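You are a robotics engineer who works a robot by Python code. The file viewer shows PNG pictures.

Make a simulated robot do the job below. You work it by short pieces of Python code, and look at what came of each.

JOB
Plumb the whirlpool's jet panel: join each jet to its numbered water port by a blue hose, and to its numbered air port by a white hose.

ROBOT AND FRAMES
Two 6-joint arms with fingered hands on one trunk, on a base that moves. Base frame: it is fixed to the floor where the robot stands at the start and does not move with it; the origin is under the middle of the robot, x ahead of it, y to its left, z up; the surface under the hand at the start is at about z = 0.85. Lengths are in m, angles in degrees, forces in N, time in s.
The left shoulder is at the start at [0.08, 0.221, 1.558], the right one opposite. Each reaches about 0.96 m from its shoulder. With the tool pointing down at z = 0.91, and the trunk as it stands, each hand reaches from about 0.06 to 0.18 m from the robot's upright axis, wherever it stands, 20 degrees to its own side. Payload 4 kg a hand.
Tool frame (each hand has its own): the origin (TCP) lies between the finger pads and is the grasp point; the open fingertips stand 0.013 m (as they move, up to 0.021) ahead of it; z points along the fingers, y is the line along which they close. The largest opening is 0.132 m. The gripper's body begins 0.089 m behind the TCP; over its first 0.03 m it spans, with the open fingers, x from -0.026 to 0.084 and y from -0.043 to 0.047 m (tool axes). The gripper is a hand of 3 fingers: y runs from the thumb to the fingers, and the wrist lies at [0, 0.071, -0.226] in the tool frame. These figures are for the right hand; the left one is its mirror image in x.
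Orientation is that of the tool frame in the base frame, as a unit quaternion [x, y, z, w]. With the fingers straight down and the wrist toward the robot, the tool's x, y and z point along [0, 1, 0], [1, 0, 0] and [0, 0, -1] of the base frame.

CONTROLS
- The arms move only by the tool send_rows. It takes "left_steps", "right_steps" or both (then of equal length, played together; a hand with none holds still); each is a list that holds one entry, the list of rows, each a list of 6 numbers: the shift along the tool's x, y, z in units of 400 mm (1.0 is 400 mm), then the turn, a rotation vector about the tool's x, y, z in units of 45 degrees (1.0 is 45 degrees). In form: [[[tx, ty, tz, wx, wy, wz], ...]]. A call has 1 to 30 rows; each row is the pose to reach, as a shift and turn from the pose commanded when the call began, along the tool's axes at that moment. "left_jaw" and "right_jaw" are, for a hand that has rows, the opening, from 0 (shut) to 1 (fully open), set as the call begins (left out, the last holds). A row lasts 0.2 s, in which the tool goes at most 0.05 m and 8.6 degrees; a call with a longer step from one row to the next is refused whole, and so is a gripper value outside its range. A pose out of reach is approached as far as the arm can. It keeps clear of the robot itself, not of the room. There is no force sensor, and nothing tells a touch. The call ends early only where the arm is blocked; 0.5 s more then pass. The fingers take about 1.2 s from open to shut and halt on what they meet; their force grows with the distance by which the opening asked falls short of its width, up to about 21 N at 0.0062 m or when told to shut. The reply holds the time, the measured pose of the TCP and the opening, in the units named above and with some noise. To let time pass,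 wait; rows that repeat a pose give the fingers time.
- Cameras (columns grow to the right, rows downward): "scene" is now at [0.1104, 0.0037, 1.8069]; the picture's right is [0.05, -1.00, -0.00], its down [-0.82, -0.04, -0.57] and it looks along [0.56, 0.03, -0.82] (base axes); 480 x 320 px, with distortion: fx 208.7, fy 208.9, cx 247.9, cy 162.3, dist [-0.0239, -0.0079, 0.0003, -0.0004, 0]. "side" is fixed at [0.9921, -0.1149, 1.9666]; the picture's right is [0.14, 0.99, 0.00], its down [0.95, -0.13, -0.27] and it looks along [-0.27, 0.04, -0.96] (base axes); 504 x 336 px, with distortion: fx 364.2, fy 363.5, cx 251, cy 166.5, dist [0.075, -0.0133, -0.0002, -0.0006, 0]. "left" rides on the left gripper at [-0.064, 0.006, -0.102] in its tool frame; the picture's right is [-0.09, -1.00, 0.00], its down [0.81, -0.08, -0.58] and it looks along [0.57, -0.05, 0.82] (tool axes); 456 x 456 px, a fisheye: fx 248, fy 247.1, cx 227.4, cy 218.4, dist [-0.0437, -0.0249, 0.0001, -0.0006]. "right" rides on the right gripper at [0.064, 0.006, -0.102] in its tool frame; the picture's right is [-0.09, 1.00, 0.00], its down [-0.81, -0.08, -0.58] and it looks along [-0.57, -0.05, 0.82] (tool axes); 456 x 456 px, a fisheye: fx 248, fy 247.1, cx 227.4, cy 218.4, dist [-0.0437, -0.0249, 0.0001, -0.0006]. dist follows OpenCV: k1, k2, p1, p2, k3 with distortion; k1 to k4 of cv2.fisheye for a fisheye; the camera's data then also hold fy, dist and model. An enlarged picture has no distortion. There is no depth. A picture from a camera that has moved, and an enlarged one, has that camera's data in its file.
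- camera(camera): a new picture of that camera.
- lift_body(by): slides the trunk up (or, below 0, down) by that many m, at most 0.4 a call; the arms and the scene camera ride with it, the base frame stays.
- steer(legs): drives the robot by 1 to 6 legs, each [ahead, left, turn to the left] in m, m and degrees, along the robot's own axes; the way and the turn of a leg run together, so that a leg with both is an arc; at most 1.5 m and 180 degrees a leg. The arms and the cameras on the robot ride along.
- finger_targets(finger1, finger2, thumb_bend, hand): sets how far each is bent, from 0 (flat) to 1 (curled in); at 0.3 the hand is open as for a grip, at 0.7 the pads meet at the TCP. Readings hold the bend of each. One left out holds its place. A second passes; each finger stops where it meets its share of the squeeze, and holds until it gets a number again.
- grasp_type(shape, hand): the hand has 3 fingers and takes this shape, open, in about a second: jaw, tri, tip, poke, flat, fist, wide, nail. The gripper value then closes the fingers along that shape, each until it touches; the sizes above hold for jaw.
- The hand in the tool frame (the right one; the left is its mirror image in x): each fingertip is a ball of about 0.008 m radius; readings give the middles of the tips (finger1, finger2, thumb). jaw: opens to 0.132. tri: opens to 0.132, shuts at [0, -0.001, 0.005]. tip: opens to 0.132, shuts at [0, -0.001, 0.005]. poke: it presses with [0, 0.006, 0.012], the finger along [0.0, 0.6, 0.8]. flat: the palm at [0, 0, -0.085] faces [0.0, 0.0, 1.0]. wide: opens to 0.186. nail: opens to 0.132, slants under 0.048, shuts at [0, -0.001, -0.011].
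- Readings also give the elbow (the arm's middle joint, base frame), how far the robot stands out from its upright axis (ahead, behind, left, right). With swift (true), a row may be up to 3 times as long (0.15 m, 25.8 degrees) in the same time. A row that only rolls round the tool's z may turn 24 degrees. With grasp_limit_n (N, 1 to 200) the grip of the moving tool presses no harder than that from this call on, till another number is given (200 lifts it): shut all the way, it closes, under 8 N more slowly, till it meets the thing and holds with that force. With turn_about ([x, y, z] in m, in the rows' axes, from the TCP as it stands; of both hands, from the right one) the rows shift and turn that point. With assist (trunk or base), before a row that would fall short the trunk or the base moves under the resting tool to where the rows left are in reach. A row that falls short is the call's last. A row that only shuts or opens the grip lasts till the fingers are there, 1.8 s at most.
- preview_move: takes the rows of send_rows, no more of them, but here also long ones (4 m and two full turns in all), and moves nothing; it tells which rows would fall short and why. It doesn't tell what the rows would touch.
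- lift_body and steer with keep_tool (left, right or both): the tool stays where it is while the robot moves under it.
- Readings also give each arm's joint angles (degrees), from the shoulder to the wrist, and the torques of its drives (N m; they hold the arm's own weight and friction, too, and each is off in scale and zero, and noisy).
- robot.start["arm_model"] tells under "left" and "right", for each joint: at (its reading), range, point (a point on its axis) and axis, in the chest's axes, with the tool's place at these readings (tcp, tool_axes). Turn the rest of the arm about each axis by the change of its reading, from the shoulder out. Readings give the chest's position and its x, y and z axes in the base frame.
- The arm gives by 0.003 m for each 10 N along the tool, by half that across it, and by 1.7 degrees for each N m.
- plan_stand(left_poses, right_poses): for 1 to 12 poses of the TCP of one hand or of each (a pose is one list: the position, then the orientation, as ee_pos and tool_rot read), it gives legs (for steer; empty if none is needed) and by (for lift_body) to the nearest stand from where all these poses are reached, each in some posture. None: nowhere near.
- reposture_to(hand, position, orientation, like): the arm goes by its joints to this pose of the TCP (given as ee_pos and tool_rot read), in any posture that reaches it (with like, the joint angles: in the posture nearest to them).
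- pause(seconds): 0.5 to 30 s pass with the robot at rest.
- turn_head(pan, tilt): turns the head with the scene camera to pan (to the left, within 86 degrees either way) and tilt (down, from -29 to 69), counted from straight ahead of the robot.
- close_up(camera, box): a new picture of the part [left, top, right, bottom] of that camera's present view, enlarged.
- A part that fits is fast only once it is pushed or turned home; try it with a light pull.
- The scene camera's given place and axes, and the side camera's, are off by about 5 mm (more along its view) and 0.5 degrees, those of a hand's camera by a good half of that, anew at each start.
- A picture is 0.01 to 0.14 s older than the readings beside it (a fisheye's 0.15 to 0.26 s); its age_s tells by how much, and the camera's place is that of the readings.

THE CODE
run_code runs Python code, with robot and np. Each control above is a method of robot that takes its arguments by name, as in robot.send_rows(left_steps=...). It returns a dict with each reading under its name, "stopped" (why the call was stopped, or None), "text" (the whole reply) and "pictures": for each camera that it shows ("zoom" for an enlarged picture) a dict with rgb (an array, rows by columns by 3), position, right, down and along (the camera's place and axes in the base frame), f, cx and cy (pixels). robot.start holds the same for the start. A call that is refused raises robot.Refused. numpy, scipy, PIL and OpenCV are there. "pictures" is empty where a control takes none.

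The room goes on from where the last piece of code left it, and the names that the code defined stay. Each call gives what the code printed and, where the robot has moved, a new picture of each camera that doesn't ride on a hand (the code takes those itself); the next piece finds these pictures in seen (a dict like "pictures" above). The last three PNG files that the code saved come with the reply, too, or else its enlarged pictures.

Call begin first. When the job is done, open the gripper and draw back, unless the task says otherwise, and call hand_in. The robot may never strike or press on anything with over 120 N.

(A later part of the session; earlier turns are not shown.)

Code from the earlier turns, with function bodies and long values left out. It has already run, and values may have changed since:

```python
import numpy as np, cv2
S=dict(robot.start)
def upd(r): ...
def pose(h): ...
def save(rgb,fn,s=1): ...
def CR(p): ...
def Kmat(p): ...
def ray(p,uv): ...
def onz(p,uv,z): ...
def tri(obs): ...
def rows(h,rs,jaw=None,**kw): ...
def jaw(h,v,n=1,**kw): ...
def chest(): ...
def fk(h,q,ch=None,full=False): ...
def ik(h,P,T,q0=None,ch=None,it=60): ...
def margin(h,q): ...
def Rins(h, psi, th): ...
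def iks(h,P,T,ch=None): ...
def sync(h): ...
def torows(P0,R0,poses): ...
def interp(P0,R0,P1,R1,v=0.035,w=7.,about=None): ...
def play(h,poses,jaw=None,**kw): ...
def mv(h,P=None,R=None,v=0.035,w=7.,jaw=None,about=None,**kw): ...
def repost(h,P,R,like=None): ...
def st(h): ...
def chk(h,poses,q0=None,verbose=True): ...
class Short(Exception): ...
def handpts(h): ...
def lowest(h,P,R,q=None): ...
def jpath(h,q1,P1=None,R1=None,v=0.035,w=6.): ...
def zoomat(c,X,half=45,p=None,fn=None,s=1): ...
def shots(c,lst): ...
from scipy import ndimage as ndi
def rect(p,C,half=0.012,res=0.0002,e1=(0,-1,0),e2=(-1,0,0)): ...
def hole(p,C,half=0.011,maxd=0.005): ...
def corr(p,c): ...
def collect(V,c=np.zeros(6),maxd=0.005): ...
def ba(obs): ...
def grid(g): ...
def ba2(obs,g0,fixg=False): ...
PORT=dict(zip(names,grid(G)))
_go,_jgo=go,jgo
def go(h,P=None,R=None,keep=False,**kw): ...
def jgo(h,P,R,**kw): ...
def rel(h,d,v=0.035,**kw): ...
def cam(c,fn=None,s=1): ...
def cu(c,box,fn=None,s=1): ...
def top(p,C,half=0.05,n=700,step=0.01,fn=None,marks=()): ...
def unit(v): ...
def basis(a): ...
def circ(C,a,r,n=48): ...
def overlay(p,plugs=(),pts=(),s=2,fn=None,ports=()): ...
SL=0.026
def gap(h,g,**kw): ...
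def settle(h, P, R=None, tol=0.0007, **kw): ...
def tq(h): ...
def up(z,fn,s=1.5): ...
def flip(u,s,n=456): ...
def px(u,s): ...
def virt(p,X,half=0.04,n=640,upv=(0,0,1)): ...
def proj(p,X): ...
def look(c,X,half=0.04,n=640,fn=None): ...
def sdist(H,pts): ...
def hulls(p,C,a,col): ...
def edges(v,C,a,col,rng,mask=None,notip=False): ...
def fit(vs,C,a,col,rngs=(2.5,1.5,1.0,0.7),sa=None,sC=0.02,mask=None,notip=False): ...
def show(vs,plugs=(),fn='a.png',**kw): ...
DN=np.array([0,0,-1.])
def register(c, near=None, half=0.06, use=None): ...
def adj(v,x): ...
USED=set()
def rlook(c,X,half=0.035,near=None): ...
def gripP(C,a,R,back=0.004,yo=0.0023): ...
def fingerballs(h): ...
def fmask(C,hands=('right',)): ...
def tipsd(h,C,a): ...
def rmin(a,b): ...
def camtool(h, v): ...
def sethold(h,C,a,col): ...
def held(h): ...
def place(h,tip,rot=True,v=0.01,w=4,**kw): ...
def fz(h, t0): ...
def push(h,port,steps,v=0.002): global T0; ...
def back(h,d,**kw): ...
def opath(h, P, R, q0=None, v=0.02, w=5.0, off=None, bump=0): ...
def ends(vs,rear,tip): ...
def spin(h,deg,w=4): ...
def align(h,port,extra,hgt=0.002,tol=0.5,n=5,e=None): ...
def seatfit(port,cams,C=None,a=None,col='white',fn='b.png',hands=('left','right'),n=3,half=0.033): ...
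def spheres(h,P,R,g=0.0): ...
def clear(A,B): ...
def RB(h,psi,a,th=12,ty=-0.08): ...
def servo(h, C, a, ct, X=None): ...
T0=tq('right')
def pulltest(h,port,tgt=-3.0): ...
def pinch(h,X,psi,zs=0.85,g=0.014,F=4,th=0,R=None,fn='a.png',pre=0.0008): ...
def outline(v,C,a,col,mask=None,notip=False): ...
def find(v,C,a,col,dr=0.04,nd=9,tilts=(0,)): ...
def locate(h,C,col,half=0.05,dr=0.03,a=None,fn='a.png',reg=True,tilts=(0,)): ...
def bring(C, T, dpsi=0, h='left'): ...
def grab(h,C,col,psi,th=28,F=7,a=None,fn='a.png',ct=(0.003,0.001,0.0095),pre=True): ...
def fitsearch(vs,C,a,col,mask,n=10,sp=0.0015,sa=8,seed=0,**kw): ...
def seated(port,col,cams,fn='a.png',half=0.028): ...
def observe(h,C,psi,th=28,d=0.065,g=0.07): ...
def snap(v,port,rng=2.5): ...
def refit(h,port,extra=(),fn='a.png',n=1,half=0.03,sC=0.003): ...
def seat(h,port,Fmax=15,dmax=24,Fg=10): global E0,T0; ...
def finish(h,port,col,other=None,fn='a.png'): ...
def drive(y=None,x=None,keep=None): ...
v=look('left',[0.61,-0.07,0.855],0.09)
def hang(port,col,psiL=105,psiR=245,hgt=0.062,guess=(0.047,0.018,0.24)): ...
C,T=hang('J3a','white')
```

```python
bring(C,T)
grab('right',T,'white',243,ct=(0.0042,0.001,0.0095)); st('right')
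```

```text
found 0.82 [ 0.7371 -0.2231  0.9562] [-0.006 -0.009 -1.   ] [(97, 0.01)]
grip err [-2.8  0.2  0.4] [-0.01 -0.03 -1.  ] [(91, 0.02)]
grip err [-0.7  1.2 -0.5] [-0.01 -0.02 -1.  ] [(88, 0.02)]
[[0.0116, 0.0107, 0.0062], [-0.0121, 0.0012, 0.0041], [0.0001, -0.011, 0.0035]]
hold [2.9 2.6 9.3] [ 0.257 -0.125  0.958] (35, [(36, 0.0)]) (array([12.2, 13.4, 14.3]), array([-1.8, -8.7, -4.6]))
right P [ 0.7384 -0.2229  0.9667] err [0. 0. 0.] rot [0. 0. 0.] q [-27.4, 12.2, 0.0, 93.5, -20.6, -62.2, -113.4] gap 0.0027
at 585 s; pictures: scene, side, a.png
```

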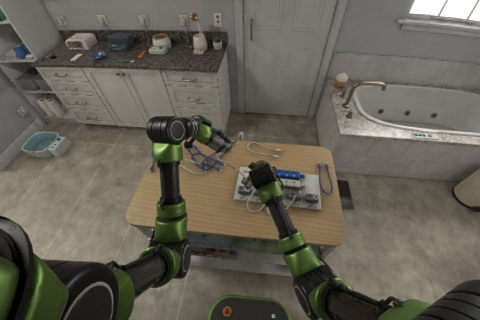

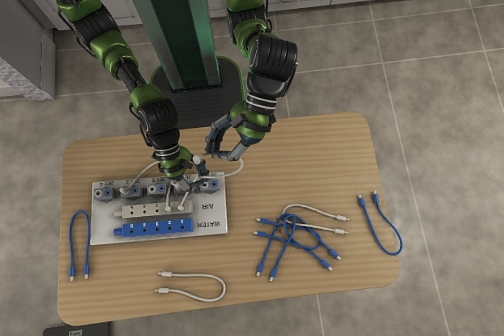

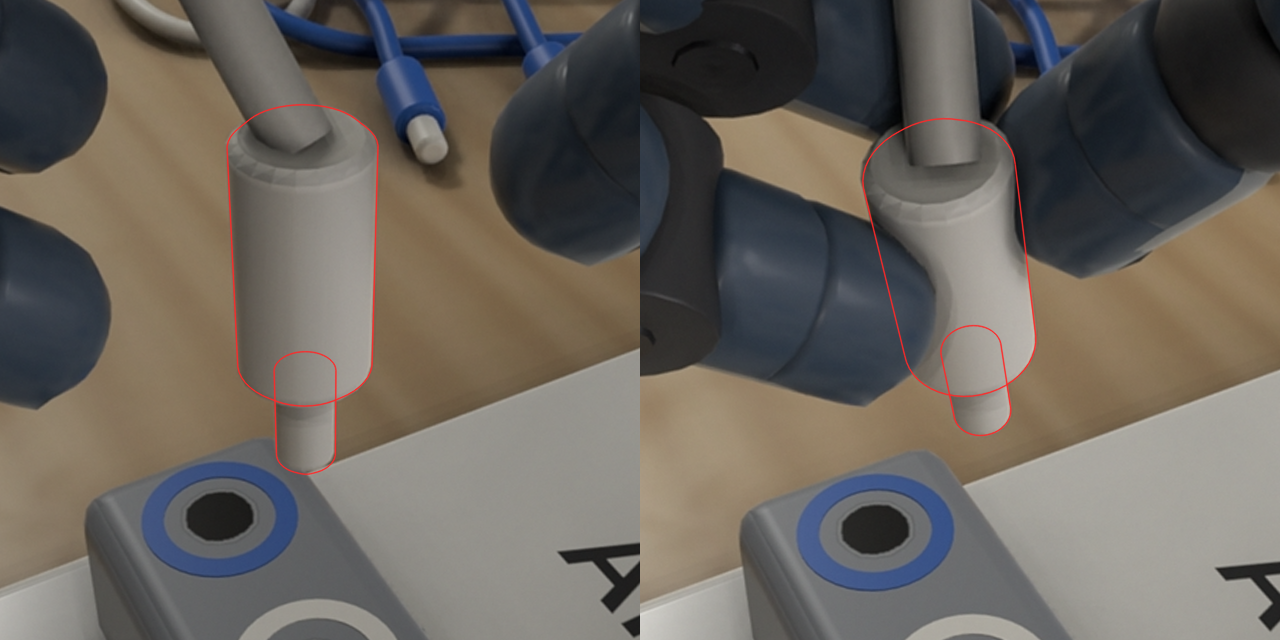

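```python
def approach(port,extra=('left',),h='right',tol=0.65):
    place(h,PORT[port]+[0,0,0.014],v=0.008)
    refit(h,port,(),fn=None)
    place(h,PORT[port]+[0,0,0.005],v=0.005)
    e=refit(h,port,extra)
    ok=align(h,port,extra,hgt=0.0025,tol=tol,n=4,e=e); print('aligned',ok); return ok
go('left',PORT['J3a']+[-0.01,0.135,0.225],Rins('left',112,25),v=0.015); st('left')
ok=approach('J3a')
```

```text
left P [ 0.7281 -0.0891  1.1196] err [-0.0935 -1.0602 -0.2872] rot [-0.1 -0.2 -0. ] q [3.6, 14.5, 0.0, 119.1, 5.7, -87.6, -149.8] gap 0.0
tip-port [ 0.3 -1.7 13.7] a [ 0.048  0.003 -0.999] [(38, 0.02)] hold [4.9 2.5 9.1] [ 0.23 -0.17  0.96] [([-0.5, -0.6], 0.48)]
tip-port [-0.2  0.4  4.7] a [-0.004  0.014 -1.   ] [(34, 0.01), (21, 0.02)] hold [5.  2.5 9.4] [ 0.22 -0.16  0.96] [([-0.7, -0.2], 0.38), ([0.1, 0.0], 0.44)]
tip-port [-0.8 -0.5  2.2] a [-0.004  0.019 -1.   ] [(36, 0.01), (20, 0.01)] hold [6.  2.9 9.5] [ 0.22 -0.15  0.96] [([0.4, -0.1], 0.39), ([-0.5, -0.1], 0.43)]
tip-port [-0.8  0.1  2.4] a [-0.003  0.019 -1.   ] [(32, 0.01), (23, 0.01)] hold [6.4 3.6 9.7] [ 0.22 -0.15  0.96] [([0.5, 0.2], 0.4), ([-0.5, -0.1], 0.42)]
tip-port [0.9 0.2 3.3] a [-0.002  0.018 -1.   ] [(34, 0.01), (18, 0.02)] hold [5.6 3.1 9. ] [ 0.22 -0.16  0.96] [([-0.8, 0.3], 0.39), ([0.1, 0.1], 0.46)]
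tip-port [0.9 0.2 3.1] a [-0.003  0.015 -1.   ] [(33, 0.01), (20, 0.01)] hold [4.7 2.5 8.5] [ 0.22 -0.16  0.96] [([-0.7, -0.1], 0.39), ([0.0, -0.1], 0.44)]
aligned False
at 612 s; pictures: scene, side, a.png
```

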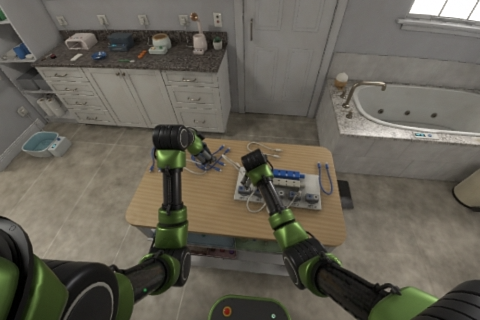

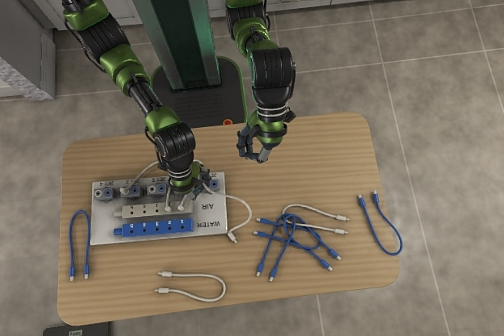

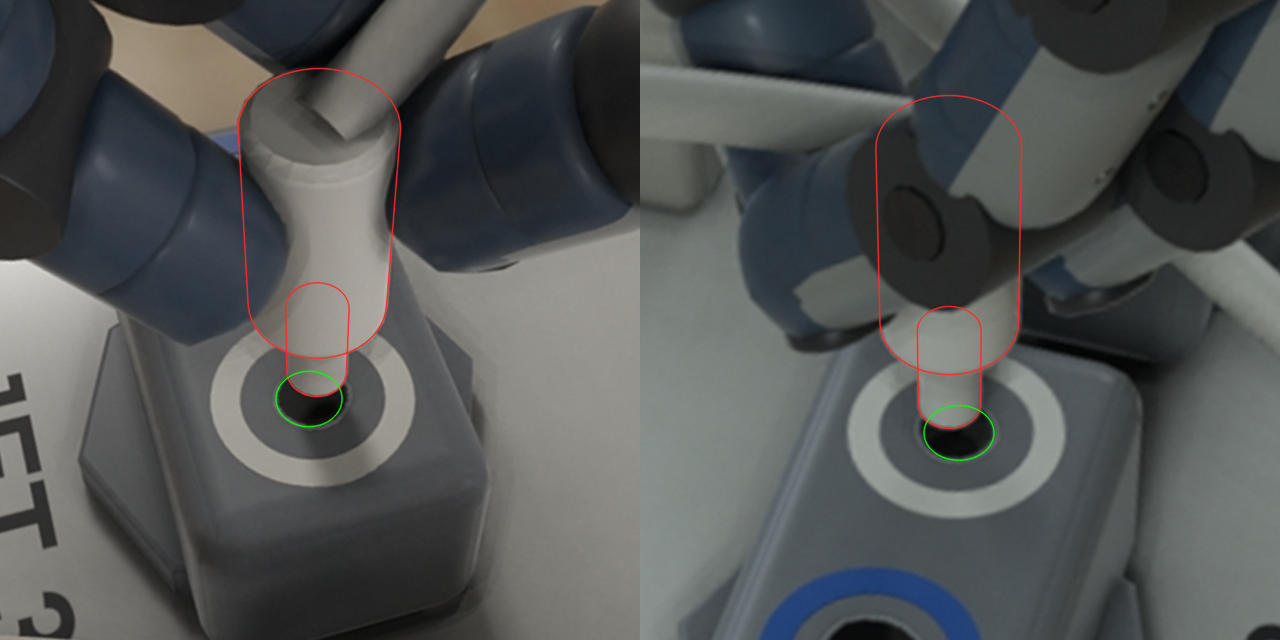

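```python
gap('left',0.07,grasp_limit_n=10)
rel('right',[-0.0007,0,0])
if seat('right','J3a',Fg=8.5): seated('J3a','white',('right','left'),'b.png')
print(S['right_fingertips'])
```

```text
push [(-1, 1.2), (1, 1.0), (3, 2.0), (5, 3.6), (7, 4.7), (9, 5.3), (11, 7.6), (13, 8.8), (15, 10.5), (16, 9.6), (18, 10.1), (19, 10.1), (21, 10.8), (22, 11.0), (24, 11.9), (25, 12.4)] [-1.4 -2.8 12.4]
[[0.0119, 0.0124, 0.0054], [-0.0126, 0.0008, 0.003], [0.0003, -0.0089, 0.0023]]
at 627 s; pictures: scene, side, b.png
```

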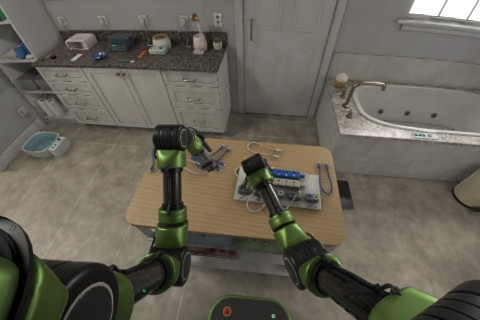

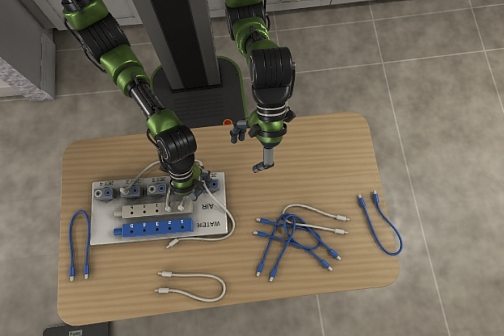

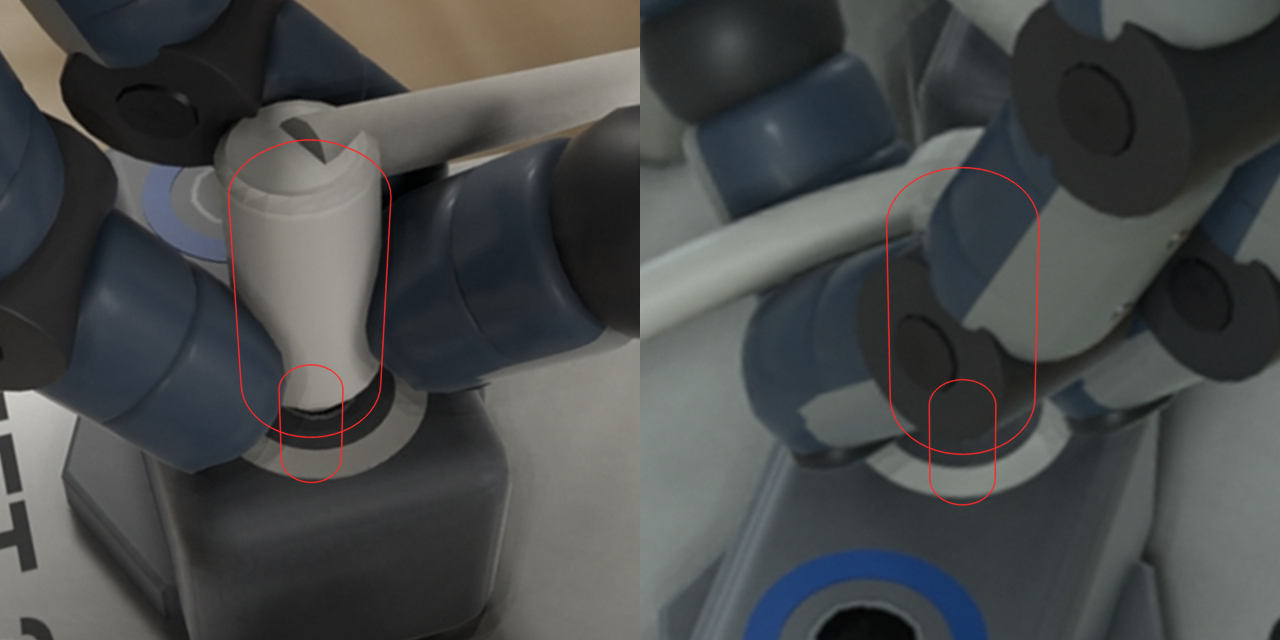

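```python
def proud(h,port,col,other=None,z0=0.0,fn=None):
    X=PORT[port]+[0,0,0.012]; C=PORT[port]+[0,0,SL/2+z0]
    vs=[snap(rlook(c,X,0.03),port) if port[0]=='J' else rlook(c,X,0.03) for c in ((h,other) if other else (h,))]
    best=None
    for dz in (0,0.002,0.004):
        C2,a2,q=fit(vs,C+[0,0,dz],DN,col,mask=fmask(C,(h,)),notip=True,sa=2,sC=0.001,rngs=(1.5,1,0.7))
        E=[edges(v,C2,a2,col,0.6,fmask(C,(h,)),True) for v in vs]
        sc=sum((np.exp(-0.5*(sdist(hulls(v,C2,a2,col),e[0])/e[2]/0.2)**2)*e[1]).sum() for v,e in zip(vs,E) if len(e[0]))
        if best is None or sc>best[0]: best=(sc,C2,a2,q)
    _,C2,a2,q=best; print(port,'seat',((C2-PORT[port]-[0,0,SL/2])*1000).round(1),a2.round(2),q)
    if fn: show(vs,[(PORT[port]+[0,0,SL/2],DN,col)],fn)
    return C2,a2
def press(h,port,psi,top,Fmax=17):
    global T0
    R=Rins(h,psi,0); ct=np.array([0,0.001,0.0105])
    go(h,top+[0,0,0.015]-R@ct,R,v=0.015); jaw(h,0,n=3,grasp_limit_n=21)
    for i in range(2):
        d,n=servo(h,top+[0,0,0.006],DN,ct); rel(h,d*(1 if i==0 else 0.7),v=0.004)
    T0=tq(h); log=[]
    for i in range(16):
        rel(h,[0,0,-0.0015],v=0.002); F=fz(h,T0); log.append(float(F[2]))
        if F[2]>Fmax: break
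    print('press',log,F); v=rlook(h,PORT[port]+[0,0,0.015],0.03)
    rel(h,[0,0,0.012],v=0.004); gap(h,0.04,grasp_limit_n=10); back(h,[0.005,0,-0.01]); return v
rel('right',[0,0,0.005],v=0.002); gap('right',0.026,grasp_limit_n=10); rel('right',[0,0,0.035],v=0.007)
C,a=proud('right','J3a','white','left',0.002,'a.png')
v=press('right','J3a',222,C-a*SL/2); save(v['rgb'],'c.png')
C,a=proud('right','J3a','white','left',0.0,'b.png')
```

```text
J3a seat [-0.8  0.3  5.1] [ 0.04  0.01 -1.  ] [(68, 0.08), (39, 0.19)]
press [0.4, 0.5, -0.1, 1.7, 4.4, 7.0, 9.7, 11.0, 9.4, 12.4, 13.5, 14.9, 17.5] [ 0.1 -0.9 17.5]
J3a seat [-0.9  0.3  1.4] [ 0.03  0.   -1.  ] [(59, 0.05), (44, 0.06)]
at 649 s; pictures: scene, side, a.png, c.png, b.png
```

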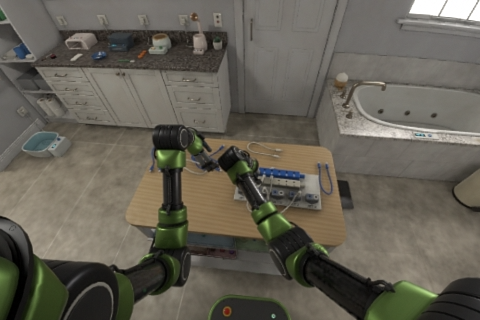

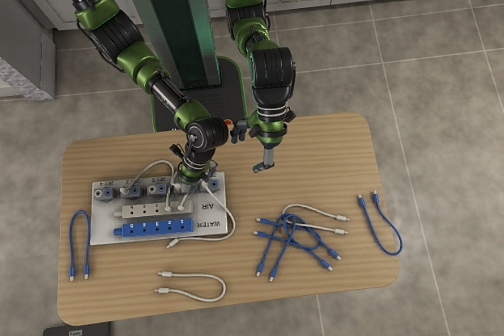

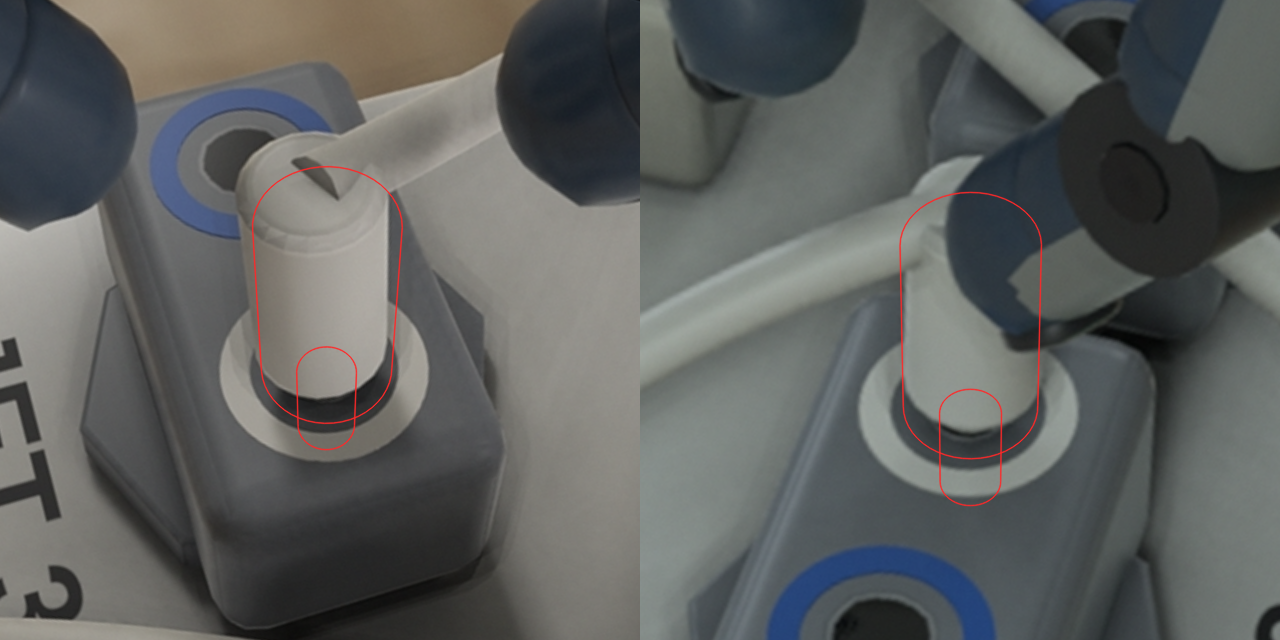

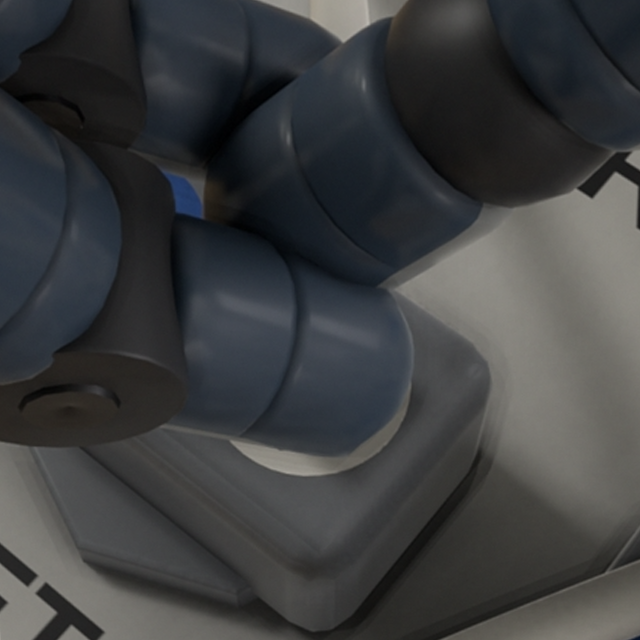

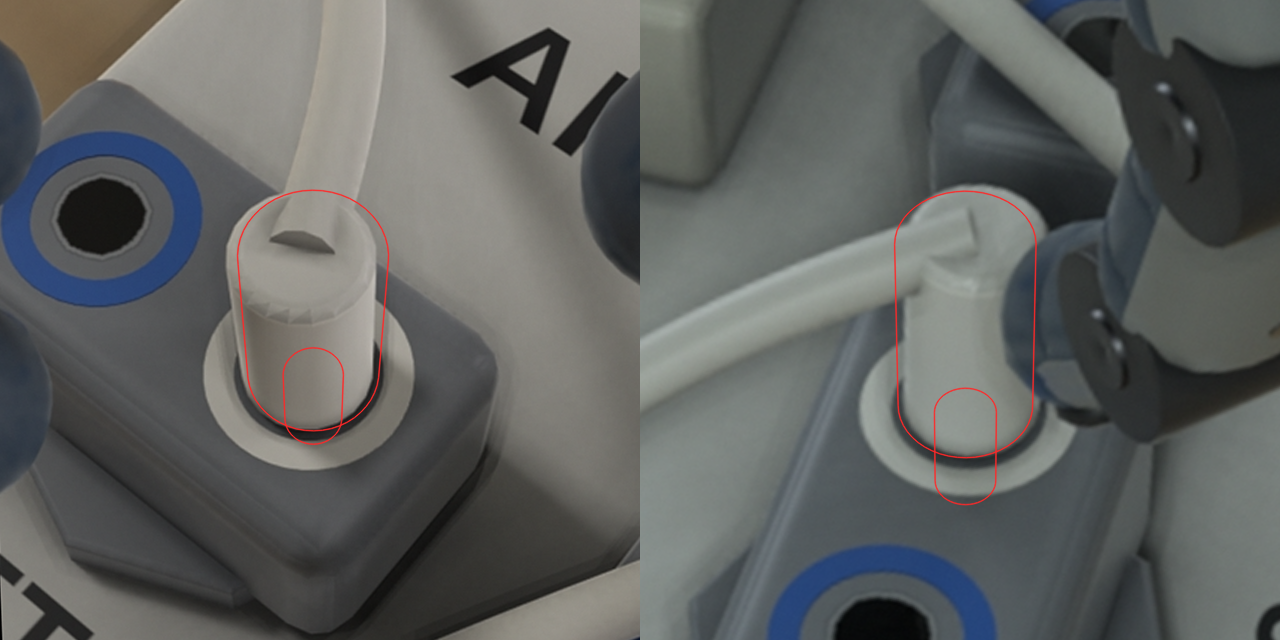

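```python
USED.add('J3a')
rel('right',[0,0,0.05]); go('right',[0.70,-0.50,1.03],Rins('right',235,25))
v=look('side',[0.86,-0.25,0.86],0.14,900); top(v,[0.86,-0.25,0.856],0.13,900,0.02,fn='a.png');
for psi in (90,100,110): print(ik('left',np.array([0.895,-0.27,0.865]),Rins('left',psi,0)))
```

```text
(array([ -19.4578,   58.4258,    0.    ,    2.    ,  -25.5673,  -23.9298, -141.3611]), np.float64(0.03150396131115992))
(array([ -20.4254,   58.6028,    0.    ,    2.    ,  -34.8279,  -29.0856, -124.7169]), np.float64(0.03694646088472026))
(array([ -21.2779,   58.8559,    0.    ,    2.    ,  -40.2451,  -35.2705, -111.7659]), np.float64(0.04268999895048387))
at 652 s; pictures: scene, side, a.png
```

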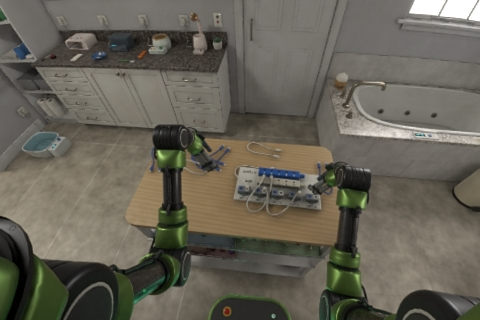

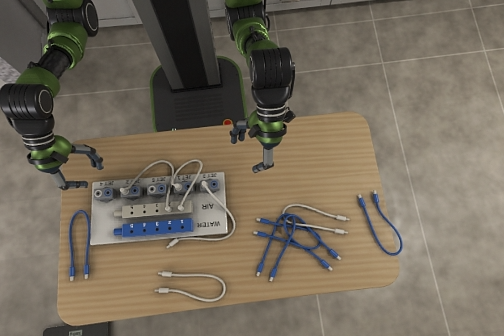

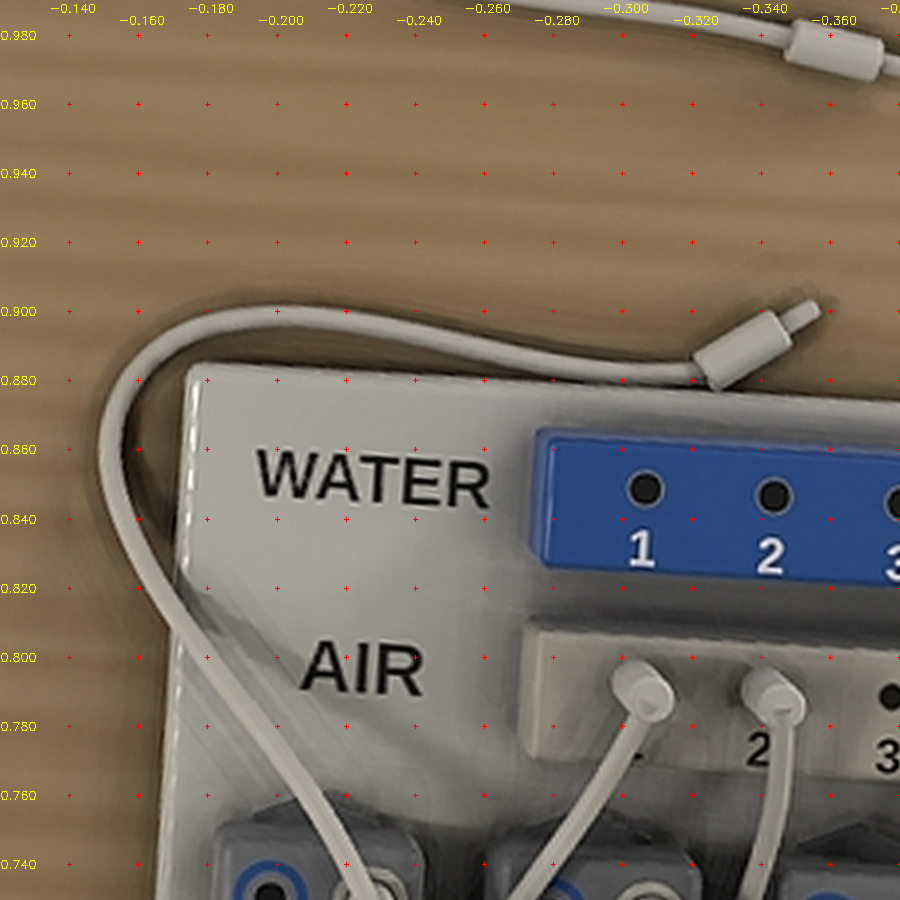

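```python
def hosept(vs,X,t,col='white',rng=0.02,L=0.02,fn='a.png'):
    # fit a short straight piece of hose near X with direction t, from two or more views
    X=np.array(X,float); t=unit(t); res=[]
    for v in vs:
        D=np.linalg.norm(X-v['position']); mm=v['f']/D/1000
        Lab=ndi.gaussian_filter(cv2.cvtColor(v['rgb'],cv2.COLOR_RGB2LAB).astype(np.float32)*np.float32([1,2,2]),(0.2*mm,0.2*mm,0))
        c=proj(v,X); d0=proj(v,X+t*0.005)-c; a0=np.arctan2(d0[1],d0[0]); best=(-1,)
        for da in np.radians(np.arange(-24,25,2)):
            d=np.array([np.cos(a0+da),np.sin(a0+da)]); n=np.array([-d[1],d[0]])
            s=np.linspace(-L/2,L/2,15)*1000*mm; o=np.arange(-rng*1000-4,rng*1000+4,0.2)
            Q=(c+s[:,None,None]*d+(o*mm)[None,:,None]*n).astype(np.float32)
            I=cv2.remap(Lab,Q[...,0],Q[...,1],cv2.INTER_LINEAR,borderMode=cv2.BORDER_REPLICATE)
            g=np.tanh(np.linalg.norm((I[:,4:]-I[:,:-4]).mean(0),axis=1)/30); oo=o[2:-2]
            b=(I[:,2:-2,2].mean(0)-256)/2
            for w in (28,30,32,34):
                sc=np.minimum(g[w:],g[:-w])+0.3*(g[w:]+g[:-w]); mid=b[w//2:len(b)-w//2]
                sc=sc*((mid<-12) if col=='blue' else (np.abs(mid)<12)); j=sc.argmax()
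                if sc[j]>best[0]: best=(sc[j],c+(oo[j]+w*0.1)*mm*n,d)
        _,p0,d=best; res.append((v,p0,d,mm))
    Ns=[unit(np.cross(ray(v,p0-d*20),ray(v,p0+d*20))) for v,p0,d,mm in res]
    A=np.array(Ns+[t]); b=np.array([n@v['position'] for n,(v,*_) in zip(Ns,res)]+[t@X]); A=np.vstack([A,np.eye(3)*0.03]); b=np.r_[b,X*0.03]
    P=np.linalg.lstsq(A,b,rcond=None)[0]; tt=np.linalg.svd(np.vstack([Ns,0.05*np.array(basis(t))]))[2][-1]; tt*=np.sign(tt@t)
    if fn: show(vs,fn=fn,pts=[P-tt*0.01,P,P+tt*0.01])
    print('hose',P,tt.round(2),'angle between planes',round(np.degrees(np.arccos(abs(Ns[0]@Ns[1])))))
    return P,tt
print(ik('left',np.array([0.79,-0.185,0.878]),Rins('left',210,0)))
jgo('left',[0.79,-0.15,0.96],Rins('left',150,15),zmin=0.92); st('left')
X=np.array([0.795,-0.18,0.885]); vs=[look('left',X,0.04),look('right',X,0.04),look('side',X,0.04)]
show(vs,pts=[X])
```

```text
(array([-17.4275,  59.162 ,   0.    ,   2.    , -25.0996, -92.2514, -35.8635]), np.float64(0.015272183695214972))
left P [ 0.7906 -0.1471  0.959 ] err [ 0.6  2.9 -1. ] rot [ 0.  -0.2 -0.2] q [-14.6, 19.2, 0.0, 85.5, -35.4, -80.5, -101.1] gap 0.07
at 654 s; pictures: scene, side, a.png
```

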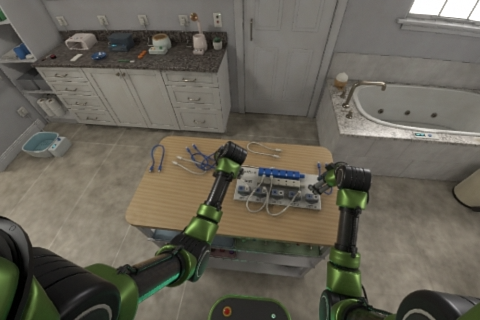

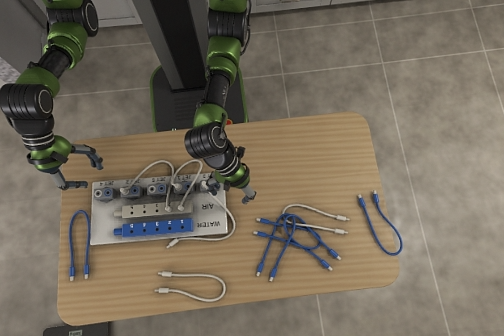

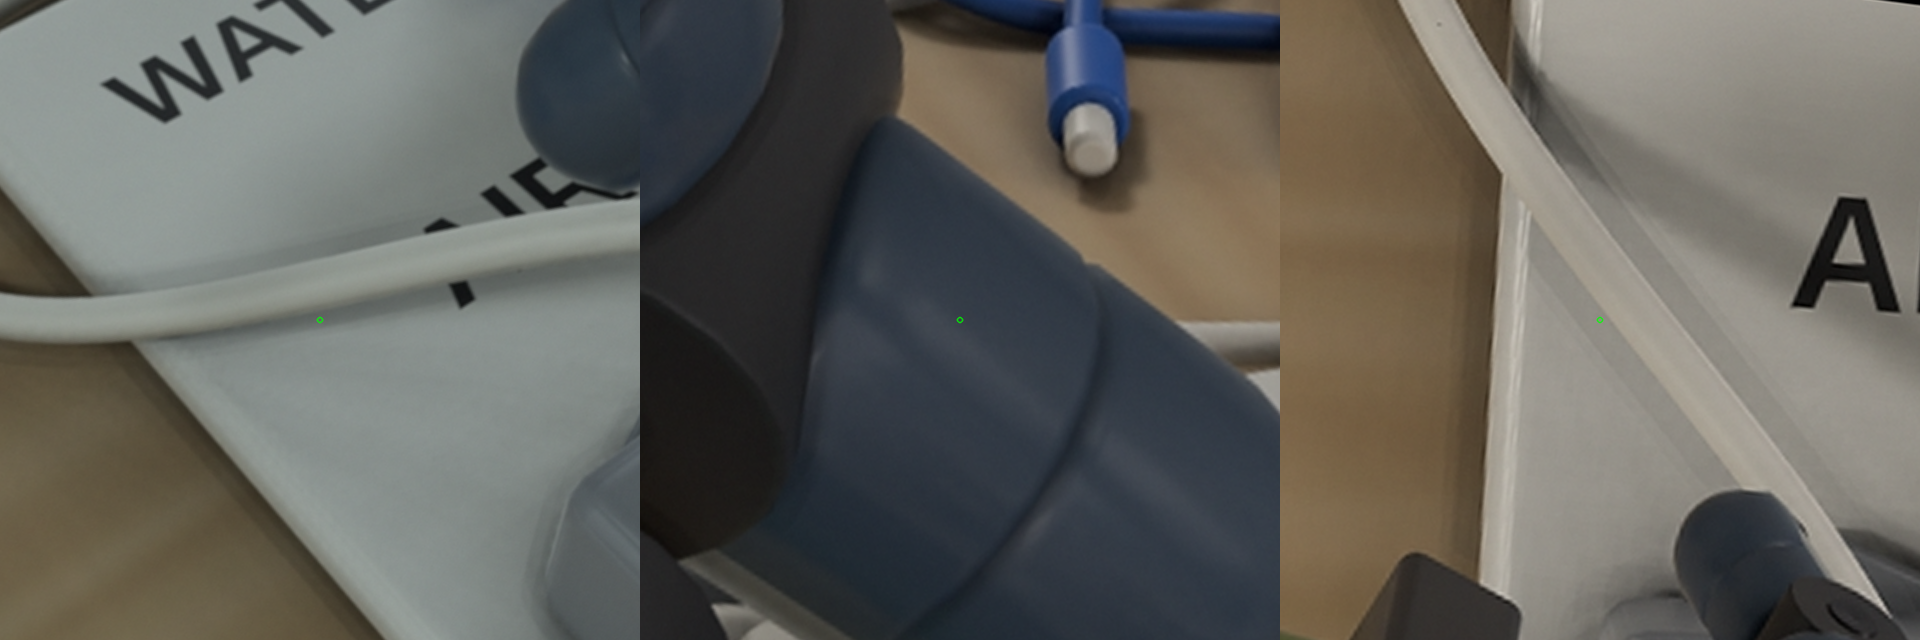

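```python
Ph,th_=hosept([vs[0],vs[2]],[0.79,-0.187,0.887],[0.78,0.55,-0.3],fn='b.png')
Rh=Rins('left',200,5); Pt=np.array([Ph[0],Ph[1],max(0.876,Ph[2]-0.012)]); print(Pt,ik('left',Pt,Rh))
```

```text
hose [ 0.7924 -0.188   0.8915] [ 0.69  0.58 -0.43] angle between planes 46
[ 0.7924 -0.188   0.8795] (array([-19.5065,  48.7451,   0.    ,  22.2707, -32.5029, -95.422 , -44.2083]), np.float64(6.775710861022239e-05))
at 654 s; pictures: b.png
```

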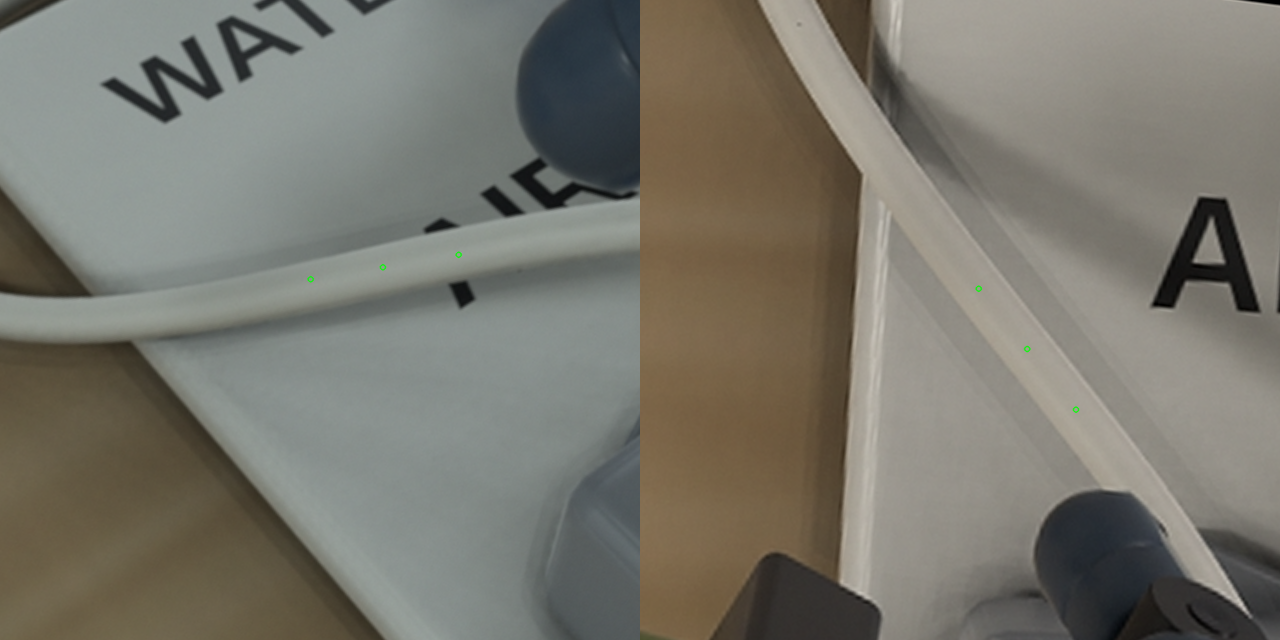

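```python
gap('left',0.026); go('left',Pt+[0,0,0.05],Rh,v=0.02); go('left',Pt,Rh,v=0.008)
jaw('left',0,n=6,grasp_limit_n=10); print(S['left_fingertips']); v1=look('left',Pt+[0,0,0.01],0.05)
gap('right',0.09)
go('left',[0.78,-0.195,0.96],Rins('left',185,5),v=0.01); v2=look('left',pose('left')[0],0.07)
go('left',[0.765,-0.22,1.04],Rins('left',150,10),v=0.01)
p=cam('right'); show([v1,v2]); save(p['rgb'][::-1,::-1].copy(),'b.png',1.7)
```

```text
[[-0.0118, 0.0053, 0.006], [0.0121, 0.0043, 0.007], [-0.0002, -0.0053, 0.0052]]
at 670 s; pictures: scene, side, a.png, b.png
```

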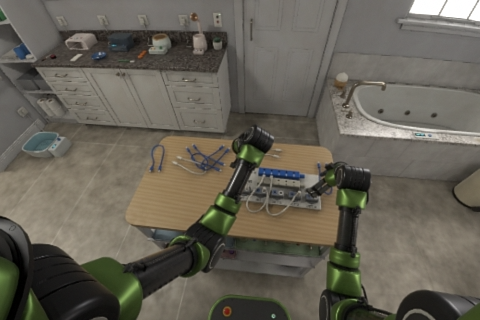

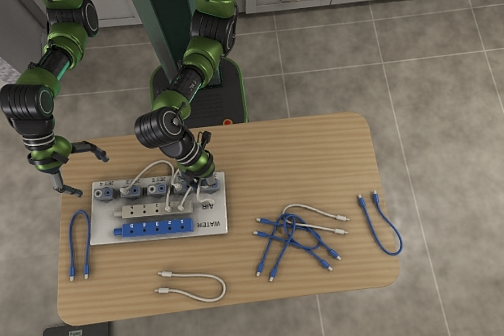

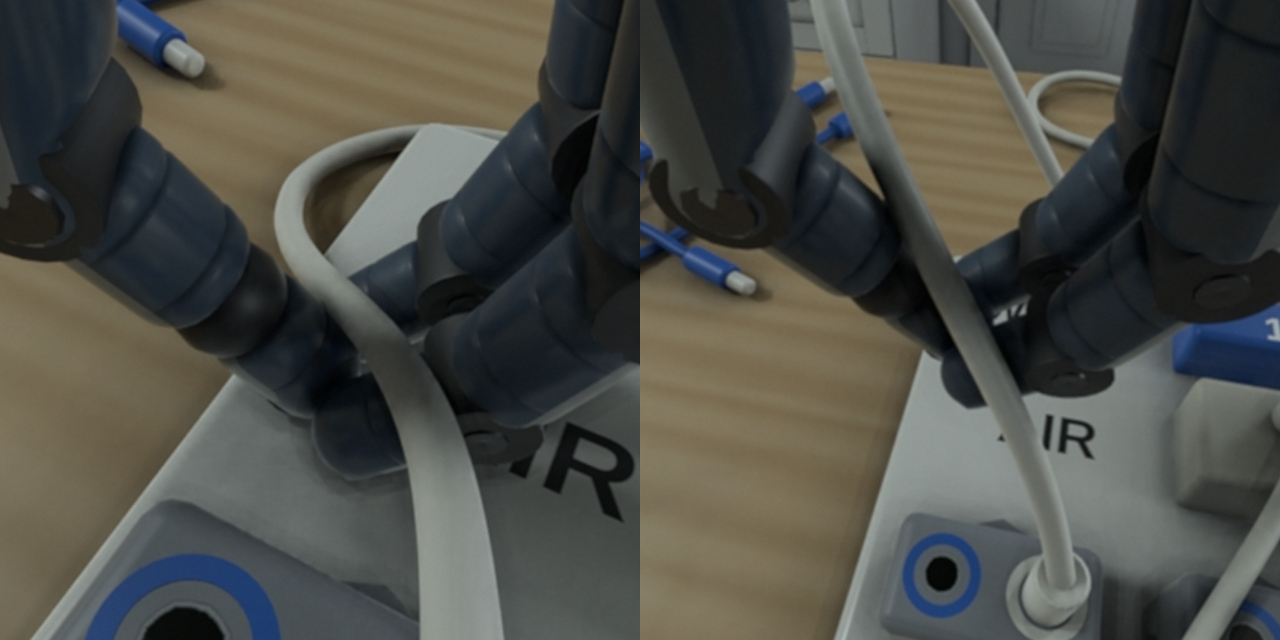

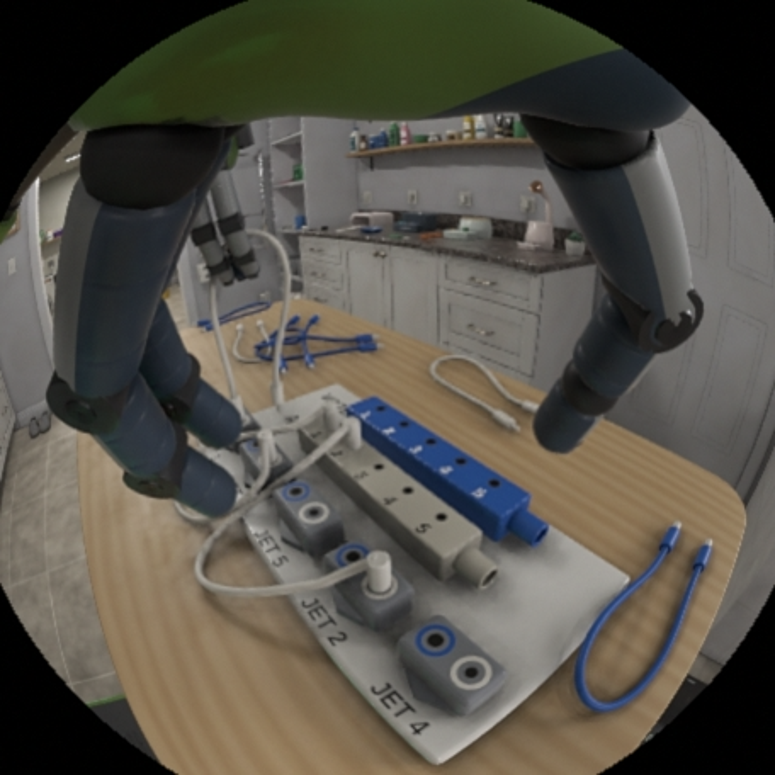

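```python
go('left',[0.76,-0.235,1.085],Rins('left',125,15),v=0.01)
go('left',[0.765,-0.295,1.075],Rins('left',105,20),v=0.01); upd(robot.pause(seconds=2)); st('left')
observe('right',np.array([0.775,-0.335,0.96]),245,d=0.11,g=0.09)
p=cam('right'); save(p['rgb'][::-1,::-1].copy(),'b.png',1.7)
C,a=locate('right',np.array([0.775,-0.335,0.96]),'white',0.06,0.04)
```

```text
left P [ 0.7644 -0.2944  1.0801] err [-0.6  0.6  5.1] rot [0.2 0.2 0.2] q [-22.2, 23.3, 0.0, 99.5, -11.1, -80.1, -137.2] gap 0.0
found 0.62 [ 0.7942 -0.3671  0.9493] [ 0.005  0.001 -1.   ] [(93, 0.0)]
at 680 s; pictures: scene, side, b.png, a.png
```

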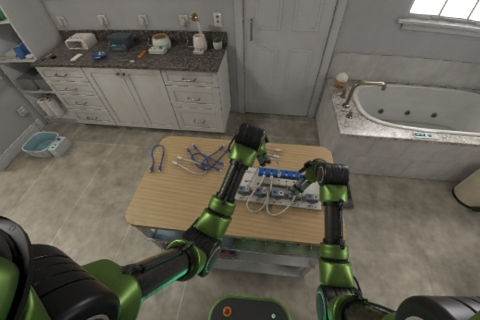

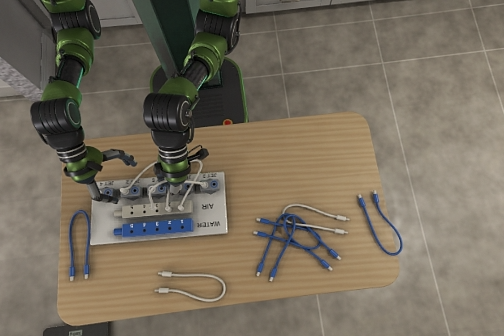

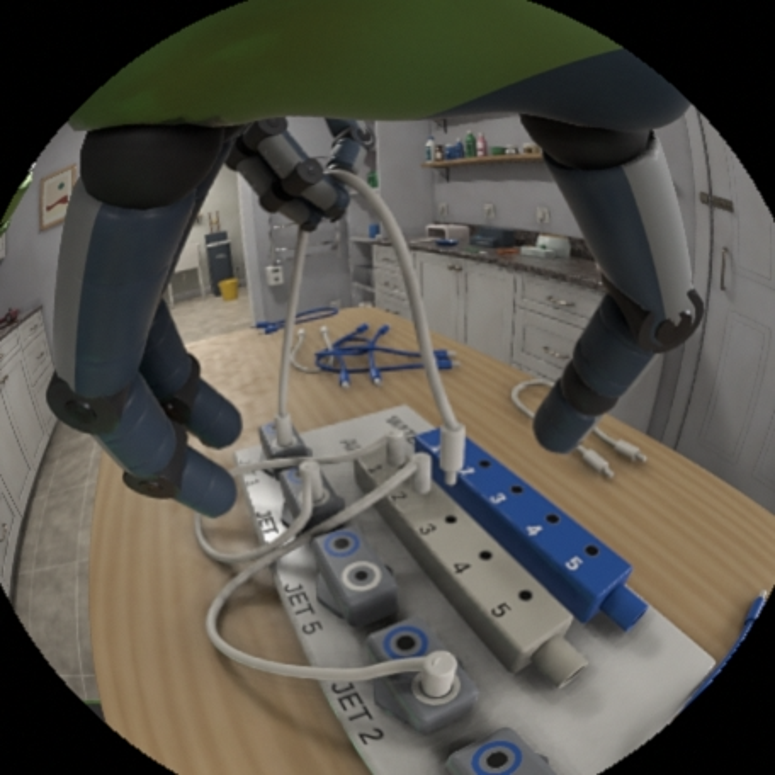

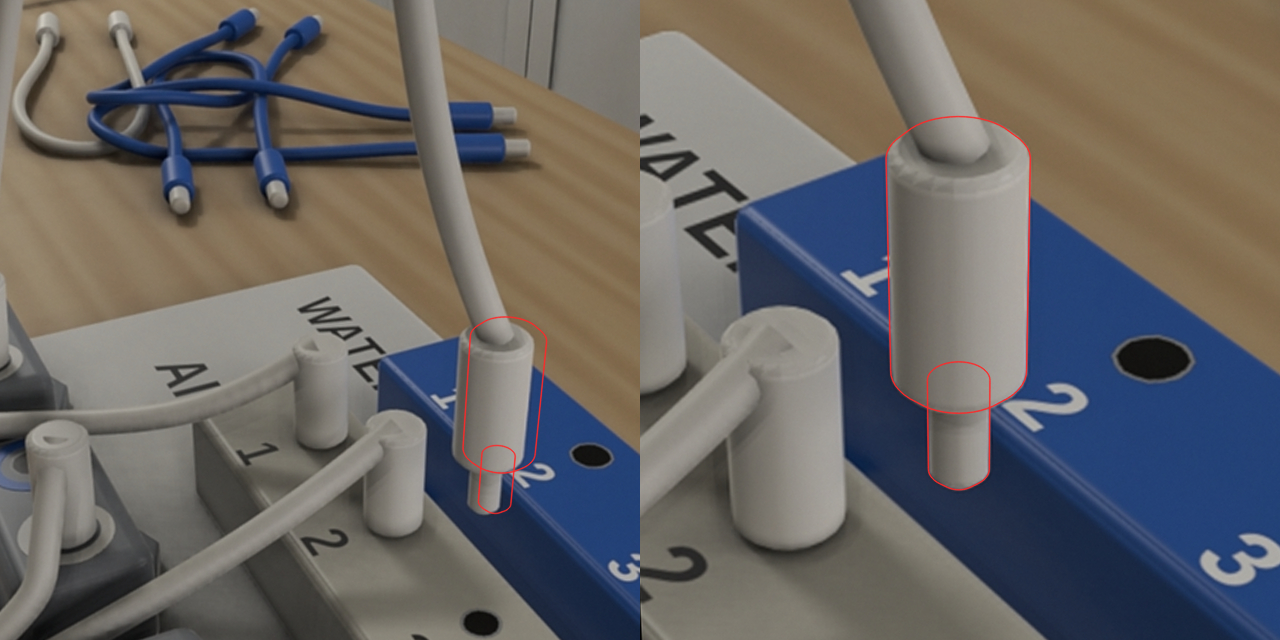

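```python
import inspect
st('left'); st('right')
print(C,a)
look('side',[0.78,-0.33,0.92],0.25,900,'b.png')
save(cam('right')['rgb'],'c.png')
```

```text
left P [ 0.7645 -0.2942  1.0802] err [-0.5  0.8  5.2] rot [0.2 0.2 0.2] q [-22.2, 23.2, 0.0, 99.5, -11.1, -80.1, -137.2] gap 0.0
right P [ 0.7236 -0.4255  1.011 ] err [-3.1544  2.5517 -0.6855] rot [-0.3  0.2  0. ] q [-0.5, 5.2, 0.0, 110.3, 3.1, -68.2, -144.6] gap 0.0888
[ 0.7942 -0.3671  0.9493] [ 0.0049  0.0011 -1.    ]
at 680 s; pictures: b.png, c.png
```

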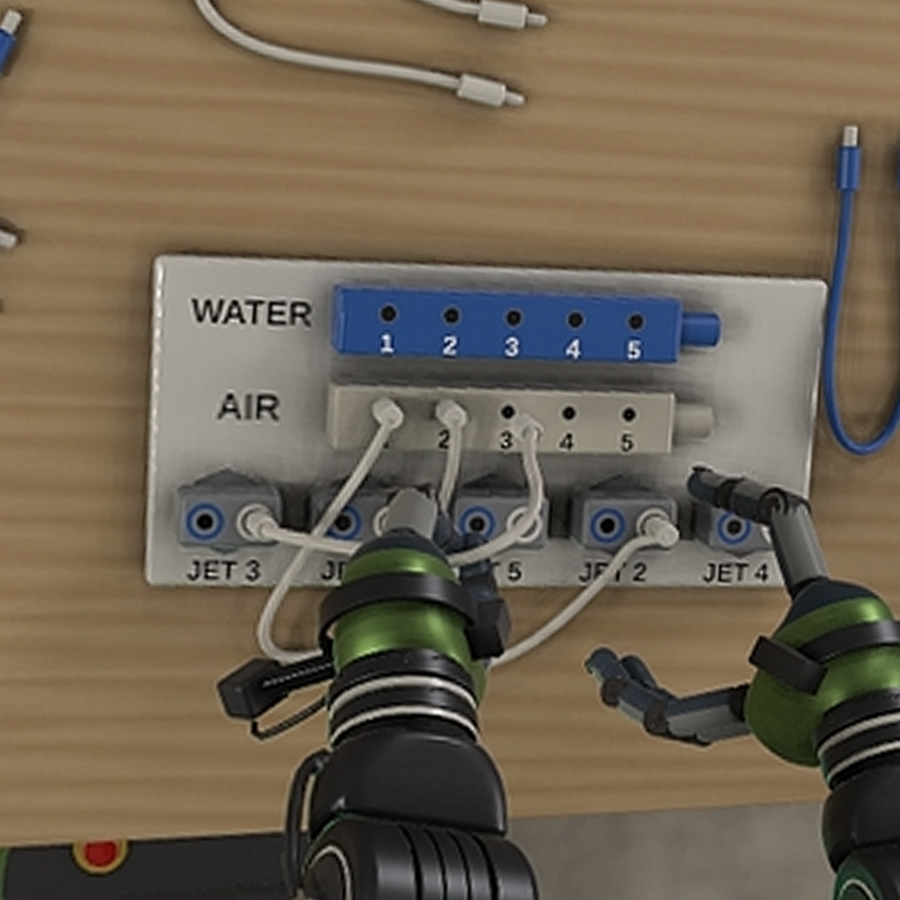

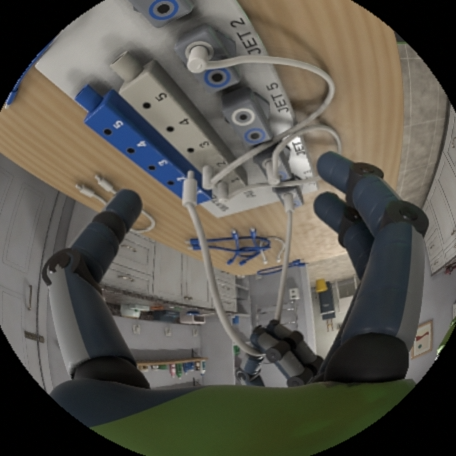

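```python
C,a=locate('right',C,'white',0.04,0.015,fn='a.png')
ct=np.array((0.0042,0.001,0.0095))
for psi in (235,245,255):
    Rg=RB('right',psi,DN,28,0.0); P=C-Rg@ct
    print(psi,clear(spheres('right',P,Rg,0.034),spheres('left',*pose('left'))), clear(spheres('right',P+Rg@np.array([0.026,0,-0.008]),Rg,0.034),spheres('left',*pose('left'))))
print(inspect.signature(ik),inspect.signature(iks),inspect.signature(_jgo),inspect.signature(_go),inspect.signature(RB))
```

```text
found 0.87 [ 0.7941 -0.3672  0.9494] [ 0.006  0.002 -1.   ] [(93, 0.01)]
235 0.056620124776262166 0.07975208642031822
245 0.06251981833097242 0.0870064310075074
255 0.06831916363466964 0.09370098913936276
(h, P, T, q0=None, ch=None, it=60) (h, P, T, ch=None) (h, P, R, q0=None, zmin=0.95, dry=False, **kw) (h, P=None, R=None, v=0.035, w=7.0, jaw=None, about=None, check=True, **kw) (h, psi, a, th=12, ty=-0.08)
at 680 s; pictures: a.png
```

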